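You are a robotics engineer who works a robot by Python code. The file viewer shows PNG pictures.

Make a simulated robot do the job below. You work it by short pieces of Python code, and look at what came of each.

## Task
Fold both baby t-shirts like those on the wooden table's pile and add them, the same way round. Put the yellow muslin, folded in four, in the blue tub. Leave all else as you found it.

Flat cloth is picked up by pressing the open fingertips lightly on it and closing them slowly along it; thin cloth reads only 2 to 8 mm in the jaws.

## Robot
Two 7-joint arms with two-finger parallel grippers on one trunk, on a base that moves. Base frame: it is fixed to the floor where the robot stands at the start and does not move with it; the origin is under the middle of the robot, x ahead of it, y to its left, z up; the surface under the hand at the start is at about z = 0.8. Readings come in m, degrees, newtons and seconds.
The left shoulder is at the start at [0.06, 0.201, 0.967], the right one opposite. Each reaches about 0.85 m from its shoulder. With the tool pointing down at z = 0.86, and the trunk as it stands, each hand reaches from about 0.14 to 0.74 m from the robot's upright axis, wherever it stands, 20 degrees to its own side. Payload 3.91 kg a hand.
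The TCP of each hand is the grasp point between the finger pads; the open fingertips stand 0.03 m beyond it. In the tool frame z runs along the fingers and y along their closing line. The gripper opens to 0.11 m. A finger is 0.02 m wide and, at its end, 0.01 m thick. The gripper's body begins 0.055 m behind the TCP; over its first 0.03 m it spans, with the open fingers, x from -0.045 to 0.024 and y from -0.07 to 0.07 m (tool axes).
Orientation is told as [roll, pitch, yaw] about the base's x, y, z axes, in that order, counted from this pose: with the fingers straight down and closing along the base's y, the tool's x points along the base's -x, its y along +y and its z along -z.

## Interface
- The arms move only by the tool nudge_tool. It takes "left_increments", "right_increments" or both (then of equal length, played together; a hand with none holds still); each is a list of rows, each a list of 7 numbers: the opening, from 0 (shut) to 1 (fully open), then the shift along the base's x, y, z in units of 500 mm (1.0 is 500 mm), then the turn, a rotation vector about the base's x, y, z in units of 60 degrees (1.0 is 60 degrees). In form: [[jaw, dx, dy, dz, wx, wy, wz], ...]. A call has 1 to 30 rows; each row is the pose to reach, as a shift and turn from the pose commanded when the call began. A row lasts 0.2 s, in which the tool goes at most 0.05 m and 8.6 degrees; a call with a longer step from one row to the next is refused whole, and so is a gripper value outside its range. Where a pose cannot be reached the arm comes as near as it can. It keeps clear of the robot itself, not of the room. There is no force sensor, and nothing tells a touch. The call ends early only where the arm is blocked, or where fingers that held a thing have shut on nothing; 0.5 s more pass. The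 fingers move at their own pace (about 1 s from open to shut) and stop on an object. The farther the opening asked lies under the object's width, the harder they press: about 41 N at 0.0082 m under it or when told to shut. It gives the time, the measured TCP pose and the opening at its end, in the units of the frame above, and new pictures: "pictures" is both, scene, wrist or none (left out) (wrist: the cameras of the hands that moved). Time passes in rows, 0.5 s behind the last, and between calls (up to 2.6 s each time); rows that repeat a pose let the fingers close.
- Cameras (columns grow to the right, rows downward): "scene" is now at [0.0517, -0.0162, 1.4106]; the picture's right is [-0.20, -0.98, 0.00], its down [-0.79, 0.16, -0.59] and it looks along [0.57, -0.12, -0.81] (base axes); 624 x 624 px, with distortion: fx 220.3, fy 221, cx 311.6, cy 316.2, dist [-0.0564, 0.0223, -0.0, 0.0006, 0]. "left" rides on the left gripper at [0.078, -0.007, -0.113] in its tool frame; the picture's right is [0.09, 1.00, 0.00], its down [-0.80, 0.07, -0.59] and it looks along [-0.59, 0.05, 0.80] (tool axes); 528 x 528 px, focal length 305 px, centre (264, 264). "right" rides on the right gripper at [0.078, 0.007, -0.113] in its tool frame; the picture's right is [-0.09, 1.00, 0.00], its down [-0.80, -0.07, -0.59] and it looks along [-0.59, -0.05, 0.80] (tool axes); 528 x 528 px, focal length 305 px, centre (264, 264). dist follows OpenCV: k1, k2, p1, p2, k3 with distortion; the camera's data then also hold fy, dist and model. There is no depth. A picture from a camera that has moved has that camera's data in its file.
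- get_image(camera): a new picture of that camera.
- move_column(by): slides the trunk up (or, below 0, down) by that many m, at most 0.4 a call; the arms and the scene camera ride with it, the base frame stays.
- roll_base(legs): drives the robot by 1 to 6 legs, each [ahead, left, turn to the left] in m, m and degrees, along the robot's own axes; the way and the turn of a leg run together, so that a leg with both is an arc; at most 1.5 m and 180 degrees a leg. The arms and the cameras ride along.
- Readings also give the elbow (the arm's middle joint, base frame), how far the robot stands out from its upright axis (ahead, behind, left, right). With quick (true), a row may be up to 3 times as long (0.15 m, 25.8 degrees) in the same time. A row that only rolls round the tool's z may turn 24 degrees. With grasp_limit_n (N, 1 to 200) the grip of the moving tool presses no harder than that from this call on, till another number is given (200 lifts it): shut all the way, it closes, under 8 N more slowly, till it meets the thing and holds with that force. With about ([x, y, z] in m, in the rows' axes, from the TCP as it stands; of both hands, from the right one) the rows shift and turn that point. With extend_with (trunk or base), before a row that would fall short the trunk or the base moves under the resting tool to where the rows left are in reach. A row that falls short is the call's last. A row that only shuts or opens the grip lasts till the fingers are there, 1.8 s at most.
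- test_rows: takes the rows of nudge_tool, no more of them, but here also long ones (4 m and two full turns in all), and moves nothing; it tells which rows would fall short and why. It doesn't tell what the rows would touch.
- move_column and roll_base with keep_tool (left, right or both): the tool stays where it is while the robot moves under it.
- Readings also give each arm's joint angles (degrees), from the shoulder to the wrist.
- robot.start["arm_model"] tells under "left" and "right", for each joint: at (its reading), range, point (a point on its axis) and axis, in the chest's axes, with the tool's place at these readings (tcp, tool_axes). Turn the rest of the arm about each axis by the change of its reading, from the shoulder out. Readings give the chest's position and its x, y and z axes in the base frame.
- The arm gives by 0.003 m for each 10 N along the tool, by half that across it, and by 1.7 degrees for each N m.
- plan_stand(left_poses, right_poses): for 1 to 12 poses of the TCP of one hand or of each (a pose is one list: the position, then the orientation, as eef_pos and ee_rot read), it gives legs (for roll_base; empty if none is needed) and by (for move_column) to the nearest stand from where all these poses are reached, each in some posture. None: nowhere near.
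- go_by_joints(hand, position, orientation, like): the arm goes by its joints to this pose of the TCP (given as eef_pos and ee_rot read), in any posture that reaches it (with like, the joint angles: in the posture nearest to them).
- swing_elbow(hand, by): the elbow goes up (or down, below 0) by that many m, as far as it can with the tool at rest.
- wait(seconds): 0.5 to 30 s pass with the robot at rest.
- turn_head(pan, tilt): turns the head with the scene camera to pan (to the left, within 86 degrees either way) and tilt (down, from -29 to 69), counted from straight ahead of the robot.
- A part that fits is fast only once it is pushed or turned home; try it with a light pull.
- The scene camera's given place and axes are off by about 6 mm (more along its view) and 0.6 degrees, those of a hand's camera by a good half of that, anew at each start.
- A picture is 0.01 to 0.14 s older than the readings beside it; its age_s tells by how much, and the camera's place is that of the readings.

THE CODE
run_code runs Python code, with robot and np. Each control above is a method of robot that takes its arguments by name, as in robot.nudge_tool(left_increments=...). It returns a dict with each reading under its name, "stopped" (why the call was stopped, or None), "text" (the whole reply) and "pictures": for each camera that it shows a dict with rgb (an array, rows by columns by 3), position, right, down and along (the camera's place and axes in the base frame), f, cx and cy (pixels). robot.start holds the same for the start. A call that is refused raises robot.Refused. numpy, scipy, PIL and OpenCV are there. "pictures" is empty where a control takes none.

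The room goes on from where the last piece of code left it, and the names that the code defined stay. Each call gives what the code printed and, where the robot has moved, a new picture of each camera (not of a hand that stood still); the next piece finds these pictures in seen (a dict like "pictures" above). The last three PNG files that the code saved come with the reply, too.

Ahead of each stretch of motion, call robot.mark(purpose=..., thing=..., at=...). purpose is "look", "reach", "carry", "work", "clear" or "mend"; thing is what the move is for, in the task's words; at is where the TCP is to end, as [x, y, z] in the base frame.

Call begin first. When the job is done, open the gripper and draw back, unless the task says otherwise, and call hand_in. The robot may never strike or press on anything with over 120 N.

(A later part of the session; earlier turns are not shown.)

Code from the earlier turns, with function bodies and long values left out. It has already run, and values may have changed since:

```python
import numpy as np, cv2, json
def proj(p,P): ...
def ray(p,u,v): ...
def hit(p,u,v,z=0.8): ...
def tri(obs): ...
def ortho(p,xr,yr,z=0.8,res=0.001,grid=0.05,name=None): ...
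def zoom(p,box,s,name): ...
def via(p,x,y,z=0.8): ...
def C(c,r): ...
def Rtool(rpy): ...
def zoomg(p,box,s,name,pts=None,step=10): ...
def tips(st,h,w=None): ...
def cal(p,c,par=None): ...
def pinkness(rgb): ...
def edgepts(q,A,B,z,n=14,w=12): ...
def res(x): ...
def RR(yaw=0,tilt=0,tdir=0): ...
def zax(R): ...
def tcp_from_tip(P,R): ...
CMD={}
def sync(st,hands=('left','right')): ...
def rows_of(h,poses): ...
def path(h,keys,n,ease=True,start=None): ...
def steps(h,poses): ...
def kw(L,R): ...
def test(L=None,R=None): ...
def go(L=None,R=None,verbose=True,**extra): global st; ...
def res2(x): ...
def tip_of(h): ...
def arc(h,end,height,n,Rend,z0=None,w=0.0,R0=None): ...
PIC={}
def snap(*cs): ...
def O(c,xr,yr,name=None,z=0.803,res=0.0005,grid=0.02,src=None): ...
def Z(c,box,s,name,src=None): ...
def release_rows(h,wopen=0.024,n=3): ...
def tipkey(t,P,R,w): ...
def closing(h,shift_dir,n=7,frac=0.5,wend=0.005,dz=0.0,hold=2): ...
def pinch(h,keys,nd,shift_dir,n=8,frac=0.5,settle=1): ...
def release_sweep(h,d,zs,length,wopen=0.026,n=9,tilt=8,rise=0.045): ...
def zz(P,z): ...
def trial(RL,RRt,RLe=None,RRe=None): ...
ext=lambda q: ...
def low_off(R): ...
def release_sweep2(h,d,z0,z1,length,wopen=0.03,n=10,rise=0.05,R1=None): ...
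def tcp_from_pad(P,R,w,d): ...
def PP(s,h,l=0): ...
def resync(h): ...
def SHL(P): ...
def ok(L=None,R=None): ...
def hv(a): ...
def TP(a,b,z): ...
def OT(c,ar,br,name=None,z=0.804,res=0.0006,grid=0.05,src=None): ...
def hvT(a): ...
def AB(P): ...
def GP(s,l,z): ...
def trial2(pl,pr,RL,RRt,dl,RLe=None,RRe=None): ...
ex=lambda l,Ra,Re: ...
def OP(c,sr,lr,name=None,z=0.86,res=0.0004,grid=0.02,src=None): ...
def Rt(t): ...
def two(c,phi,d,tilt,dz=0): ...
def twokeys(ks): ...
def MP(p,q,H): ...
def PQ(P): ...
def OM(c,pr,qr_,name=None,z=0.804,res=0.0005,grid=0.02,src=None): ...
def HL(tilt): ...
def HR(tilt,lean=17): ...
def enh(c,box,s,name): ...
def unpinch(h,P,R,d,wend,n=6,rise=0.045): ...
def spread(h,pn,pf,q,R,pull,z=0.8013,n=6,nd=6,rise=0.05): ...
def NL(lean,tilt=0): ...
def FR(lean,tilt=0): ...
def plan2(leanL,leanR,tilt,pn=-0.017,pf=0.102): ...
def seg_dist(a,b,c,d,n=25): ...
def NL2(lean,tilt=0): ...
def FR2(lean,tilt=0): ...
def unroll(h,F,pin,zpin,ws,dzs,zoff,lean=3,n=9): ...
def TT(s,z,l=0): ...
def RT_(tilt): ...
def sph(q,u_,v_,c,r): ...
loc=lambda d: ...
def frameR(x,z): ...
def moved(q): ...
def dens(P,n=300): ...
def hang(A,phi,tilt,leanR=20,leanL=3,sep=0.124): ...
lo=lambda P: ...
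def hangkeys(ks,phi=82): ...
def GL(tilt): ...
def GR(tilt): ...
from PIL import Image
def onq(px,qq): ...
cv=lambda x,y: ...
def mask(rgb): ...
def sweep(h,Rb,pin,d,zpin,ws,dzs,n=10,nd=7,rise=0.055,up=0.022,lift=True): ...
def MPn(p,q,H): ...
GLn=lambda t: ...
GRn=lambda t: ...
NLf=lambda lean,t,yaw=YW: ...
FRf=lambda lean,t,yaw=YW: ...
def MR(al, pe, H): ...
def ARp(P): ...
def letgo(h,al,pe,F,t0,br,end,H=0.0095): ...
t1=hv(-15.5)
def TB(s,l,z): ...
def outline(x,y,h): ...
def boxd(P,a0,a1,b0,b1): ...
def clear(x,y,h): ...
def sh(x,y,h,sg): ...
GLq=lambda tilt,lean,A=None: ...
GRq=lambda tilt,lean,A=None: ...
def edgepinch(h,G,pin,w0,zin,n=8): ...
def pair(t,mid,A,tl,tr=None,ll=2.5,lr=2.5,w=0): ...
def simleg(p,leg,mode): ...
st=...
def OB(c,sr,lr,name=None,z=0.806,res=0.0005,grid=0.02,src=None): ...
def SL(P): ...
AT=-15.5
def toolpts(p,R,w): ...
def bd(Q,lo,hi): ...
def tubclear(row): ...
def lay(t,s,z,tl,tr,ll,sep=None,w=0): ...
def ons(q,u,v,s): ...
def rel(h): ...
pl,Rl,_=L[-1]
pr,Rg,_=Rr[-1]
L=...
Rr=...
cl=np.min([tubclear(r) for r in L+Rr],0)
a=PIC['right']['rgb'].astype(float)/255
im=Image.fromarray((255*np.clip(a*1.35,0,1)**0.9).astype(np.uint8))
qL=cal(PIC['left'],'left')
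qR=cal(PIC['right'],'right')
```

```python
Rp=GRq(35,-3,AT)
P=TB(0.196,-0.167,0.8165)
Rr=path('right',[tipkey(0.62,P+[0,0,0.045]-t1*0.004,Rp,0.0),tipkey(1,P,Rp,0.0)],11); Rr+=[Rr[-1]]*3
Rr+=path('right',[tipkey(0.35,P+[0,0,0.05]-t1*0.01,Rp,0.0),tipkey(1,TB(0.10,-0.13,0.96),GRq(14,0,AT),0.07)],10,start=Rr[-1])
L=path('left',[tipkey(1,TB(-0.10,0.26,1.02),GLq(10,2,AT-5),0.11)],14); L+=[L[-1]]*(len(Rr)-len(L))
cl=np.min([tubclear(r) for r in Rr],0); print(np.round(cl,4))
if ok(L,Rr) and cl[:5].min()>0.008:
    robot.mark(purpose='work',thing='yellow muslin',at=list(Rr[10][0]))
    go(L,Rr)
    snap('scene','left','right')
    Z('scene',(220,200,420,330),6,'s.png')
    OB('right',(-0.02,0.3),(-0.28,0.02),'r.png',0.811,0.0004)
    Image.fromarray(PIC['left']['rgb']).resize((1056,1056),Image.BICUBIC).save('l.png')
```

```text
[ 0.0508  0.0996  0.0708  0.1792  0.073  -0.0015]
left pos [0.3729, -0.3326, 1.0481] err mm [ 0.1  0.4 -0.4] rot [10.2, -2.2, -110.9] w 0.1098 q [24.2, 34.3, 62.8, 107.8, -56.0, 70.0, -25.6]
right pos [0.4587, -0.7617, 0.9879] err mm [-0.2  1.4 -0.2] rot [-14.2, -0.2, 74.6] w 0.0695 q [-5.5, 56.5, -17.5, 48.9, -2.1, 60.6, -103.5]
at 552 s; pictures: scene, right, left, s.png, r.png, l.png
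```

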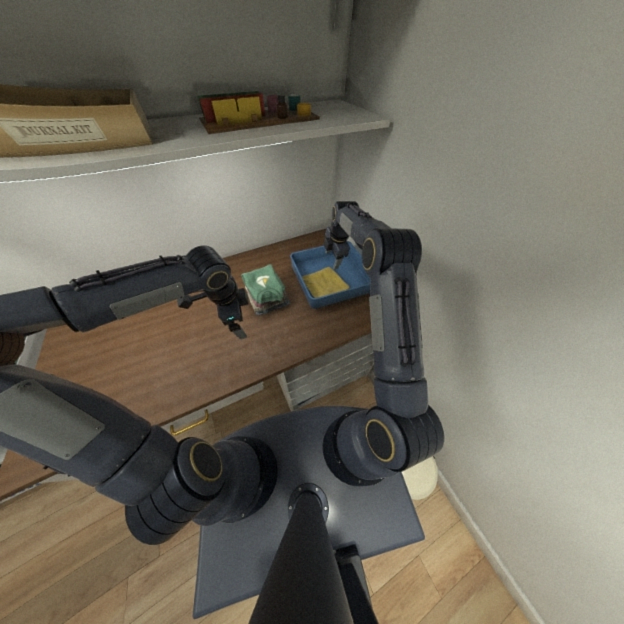

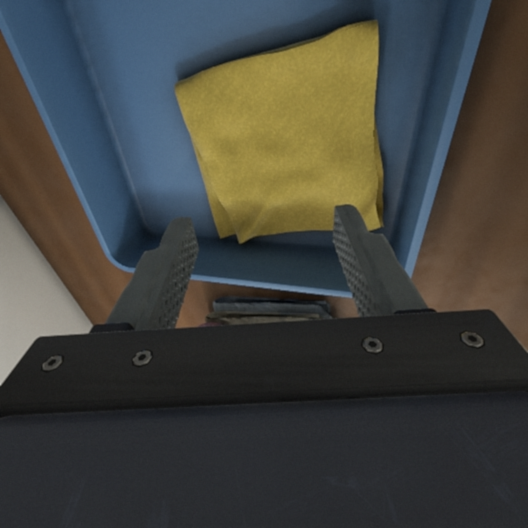

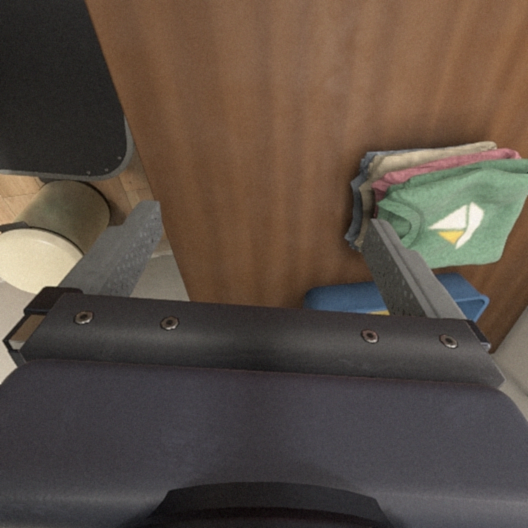

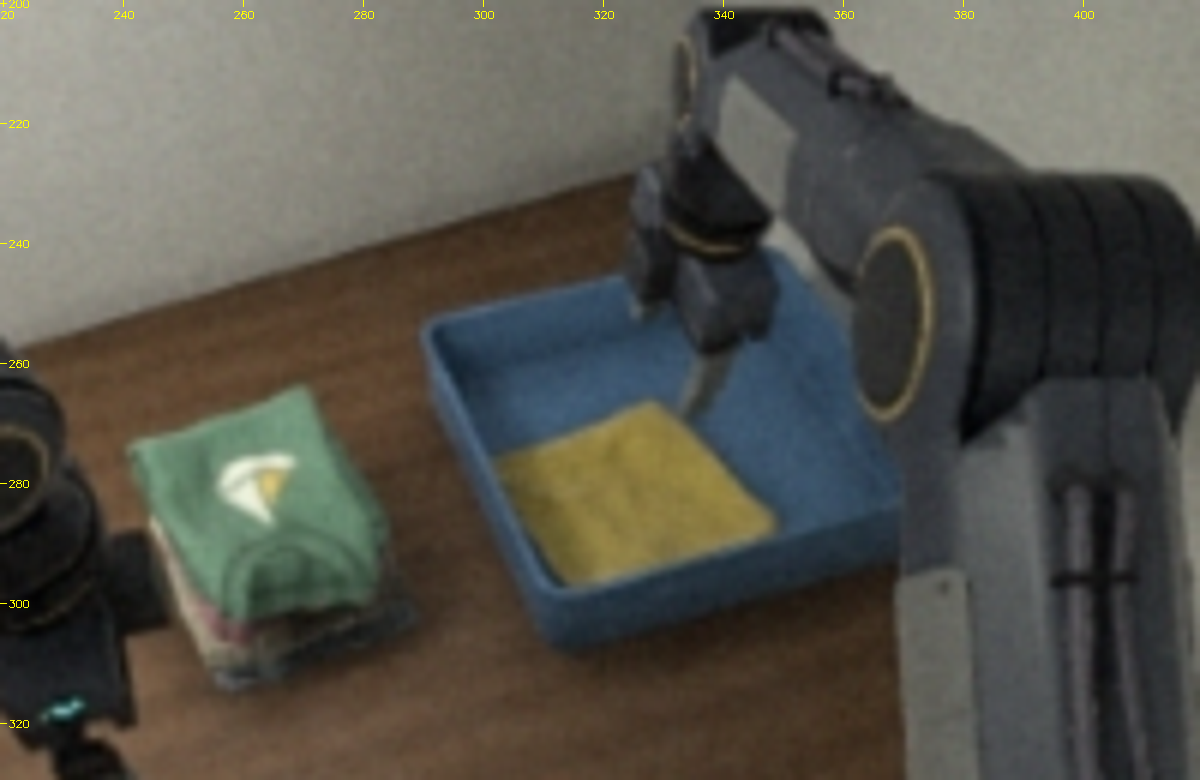

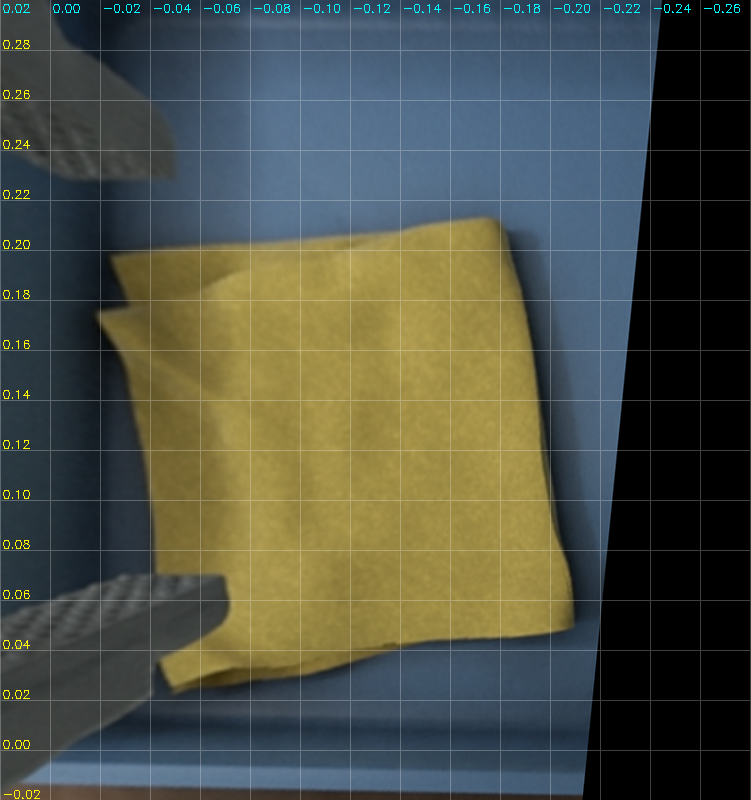

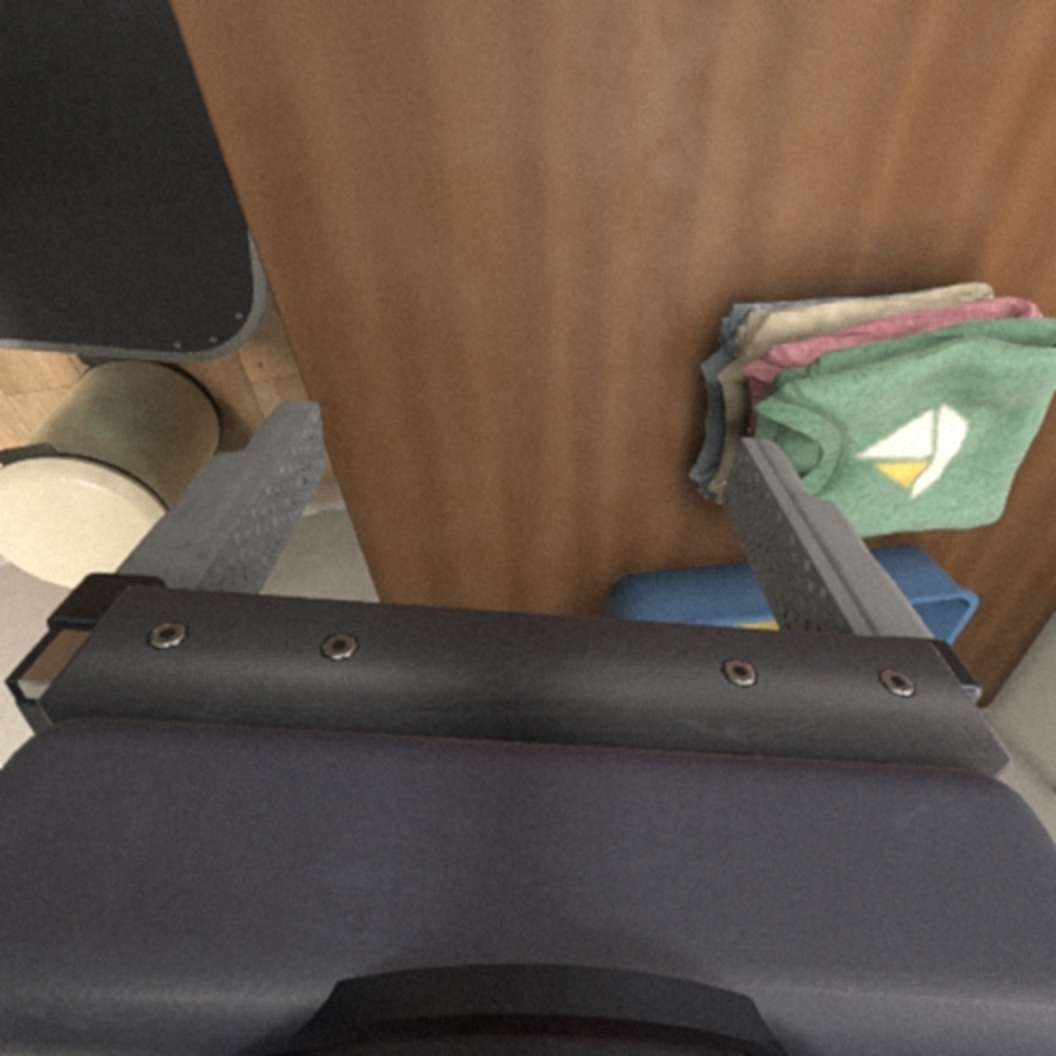

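```python
Rr=path('right',[tipkey(1,TB(-0.09,-0.09,1.02),GRq(12,0,AT),0.11)],10)
if ok(None,Rr):
    robot.mark(purpose='clear',thing='yellow muslin',at=list(Rr[-1][0]))
    go(None,Rr)
snap('scene','left','right')
print(st['left_gripper_width'],st['right_gripper_width'])
OT('left',(-0.35,0.35),(-0.95,-0.3),'l.png',0.03,0.001)
Z('scene',(200,190,420,340),5,'s.png')
Image.fromarray(PIC['right']['rgb']).resize((1056,1056),Image.BICUBIC).save('r.png')
```

```text
right pos [0.2875, -0.6723, 1.049] err mm [0.1 1.8 0.6] rot [-12.3, -0.1, 74.5] w 0.1075 q [-20.8, 22.4, -23.7, 97.3, -11.4, 49.9, -95.5]
0.1098 0.1075
at 555 s; pictures: scene, right, l.png, s.png, r.png
```

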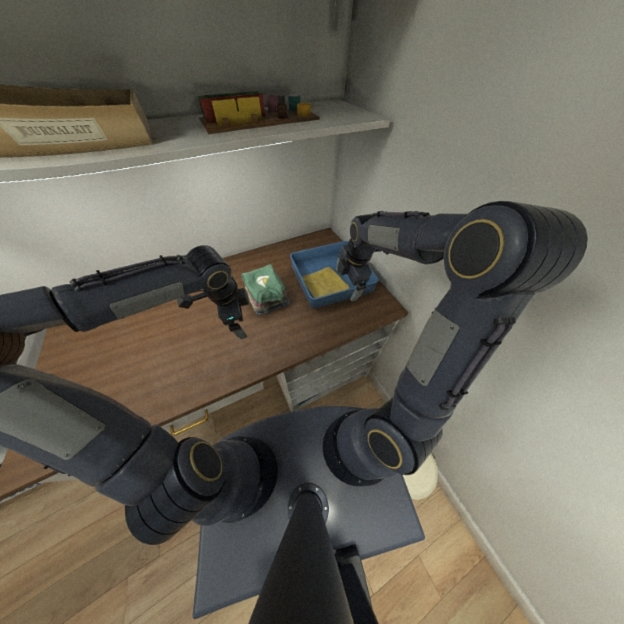

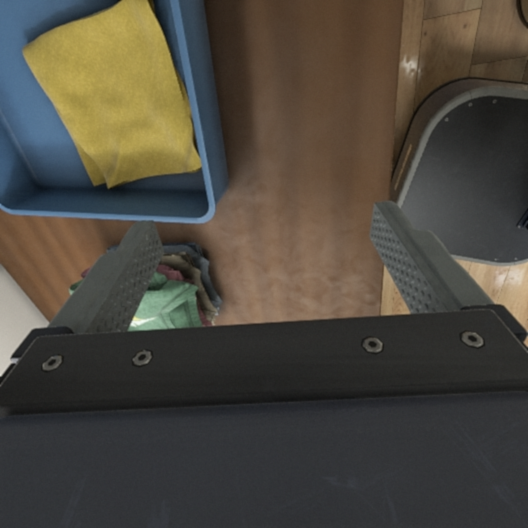

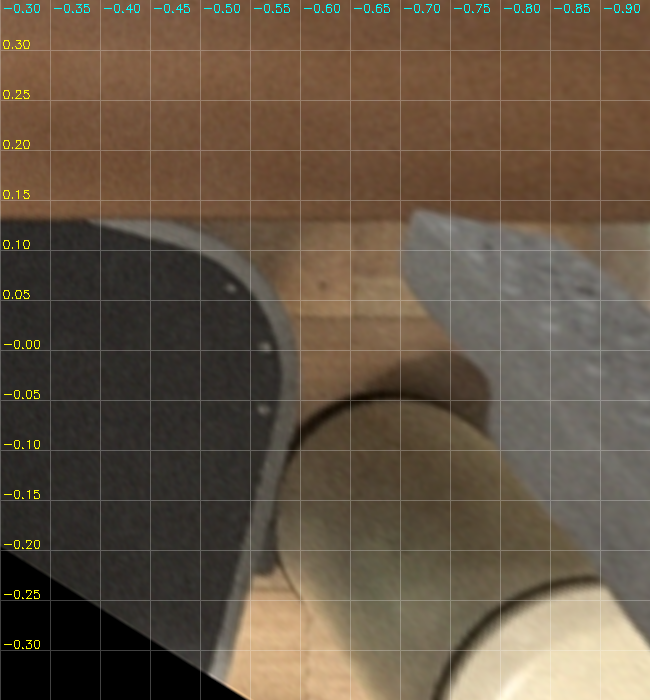

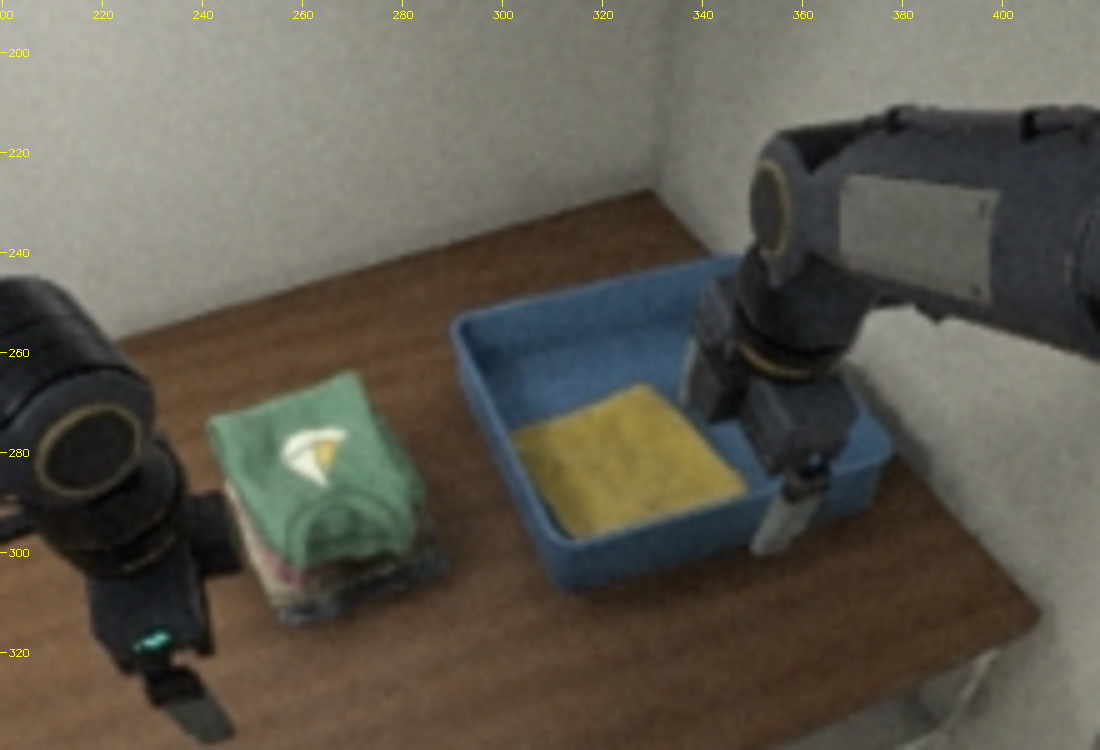

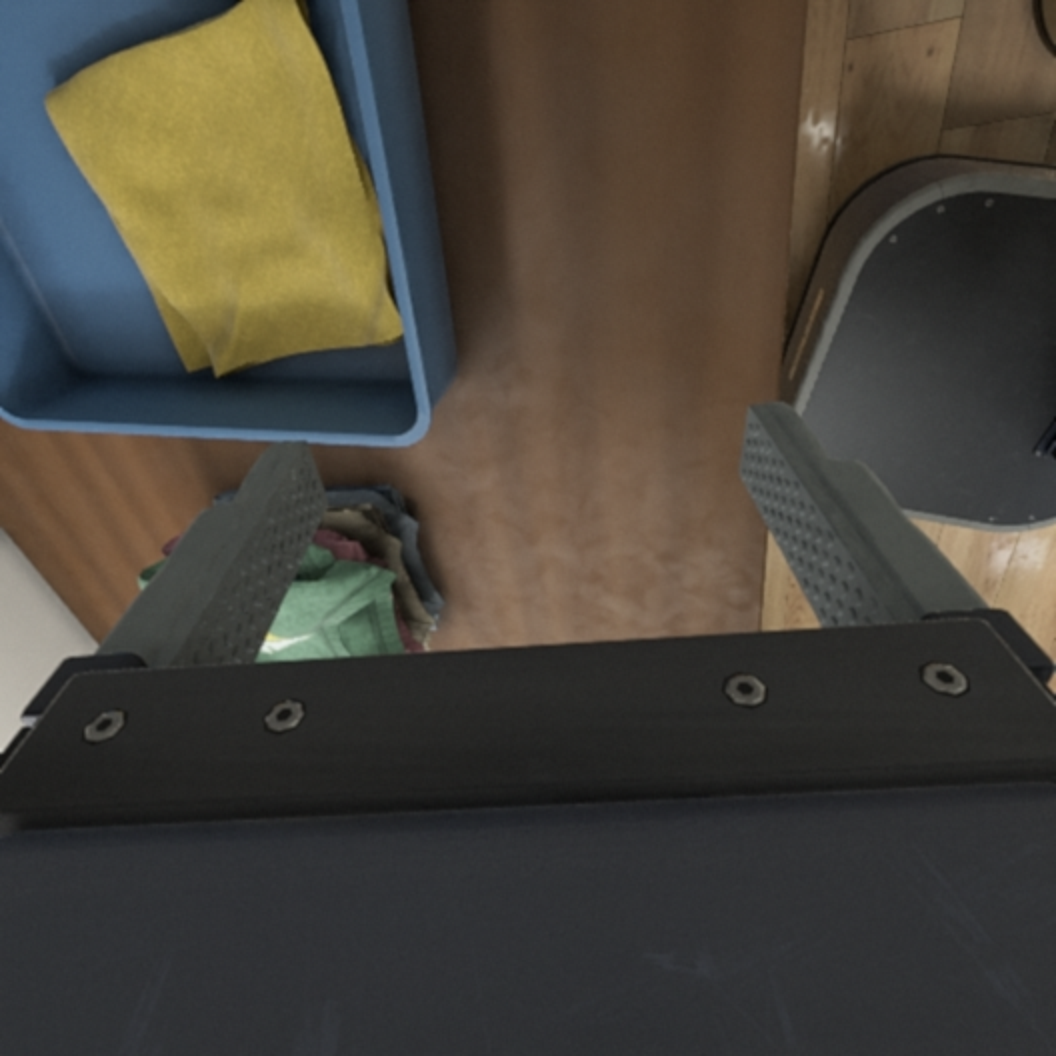

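Request:
hand_in()

```text
Handed in.
```

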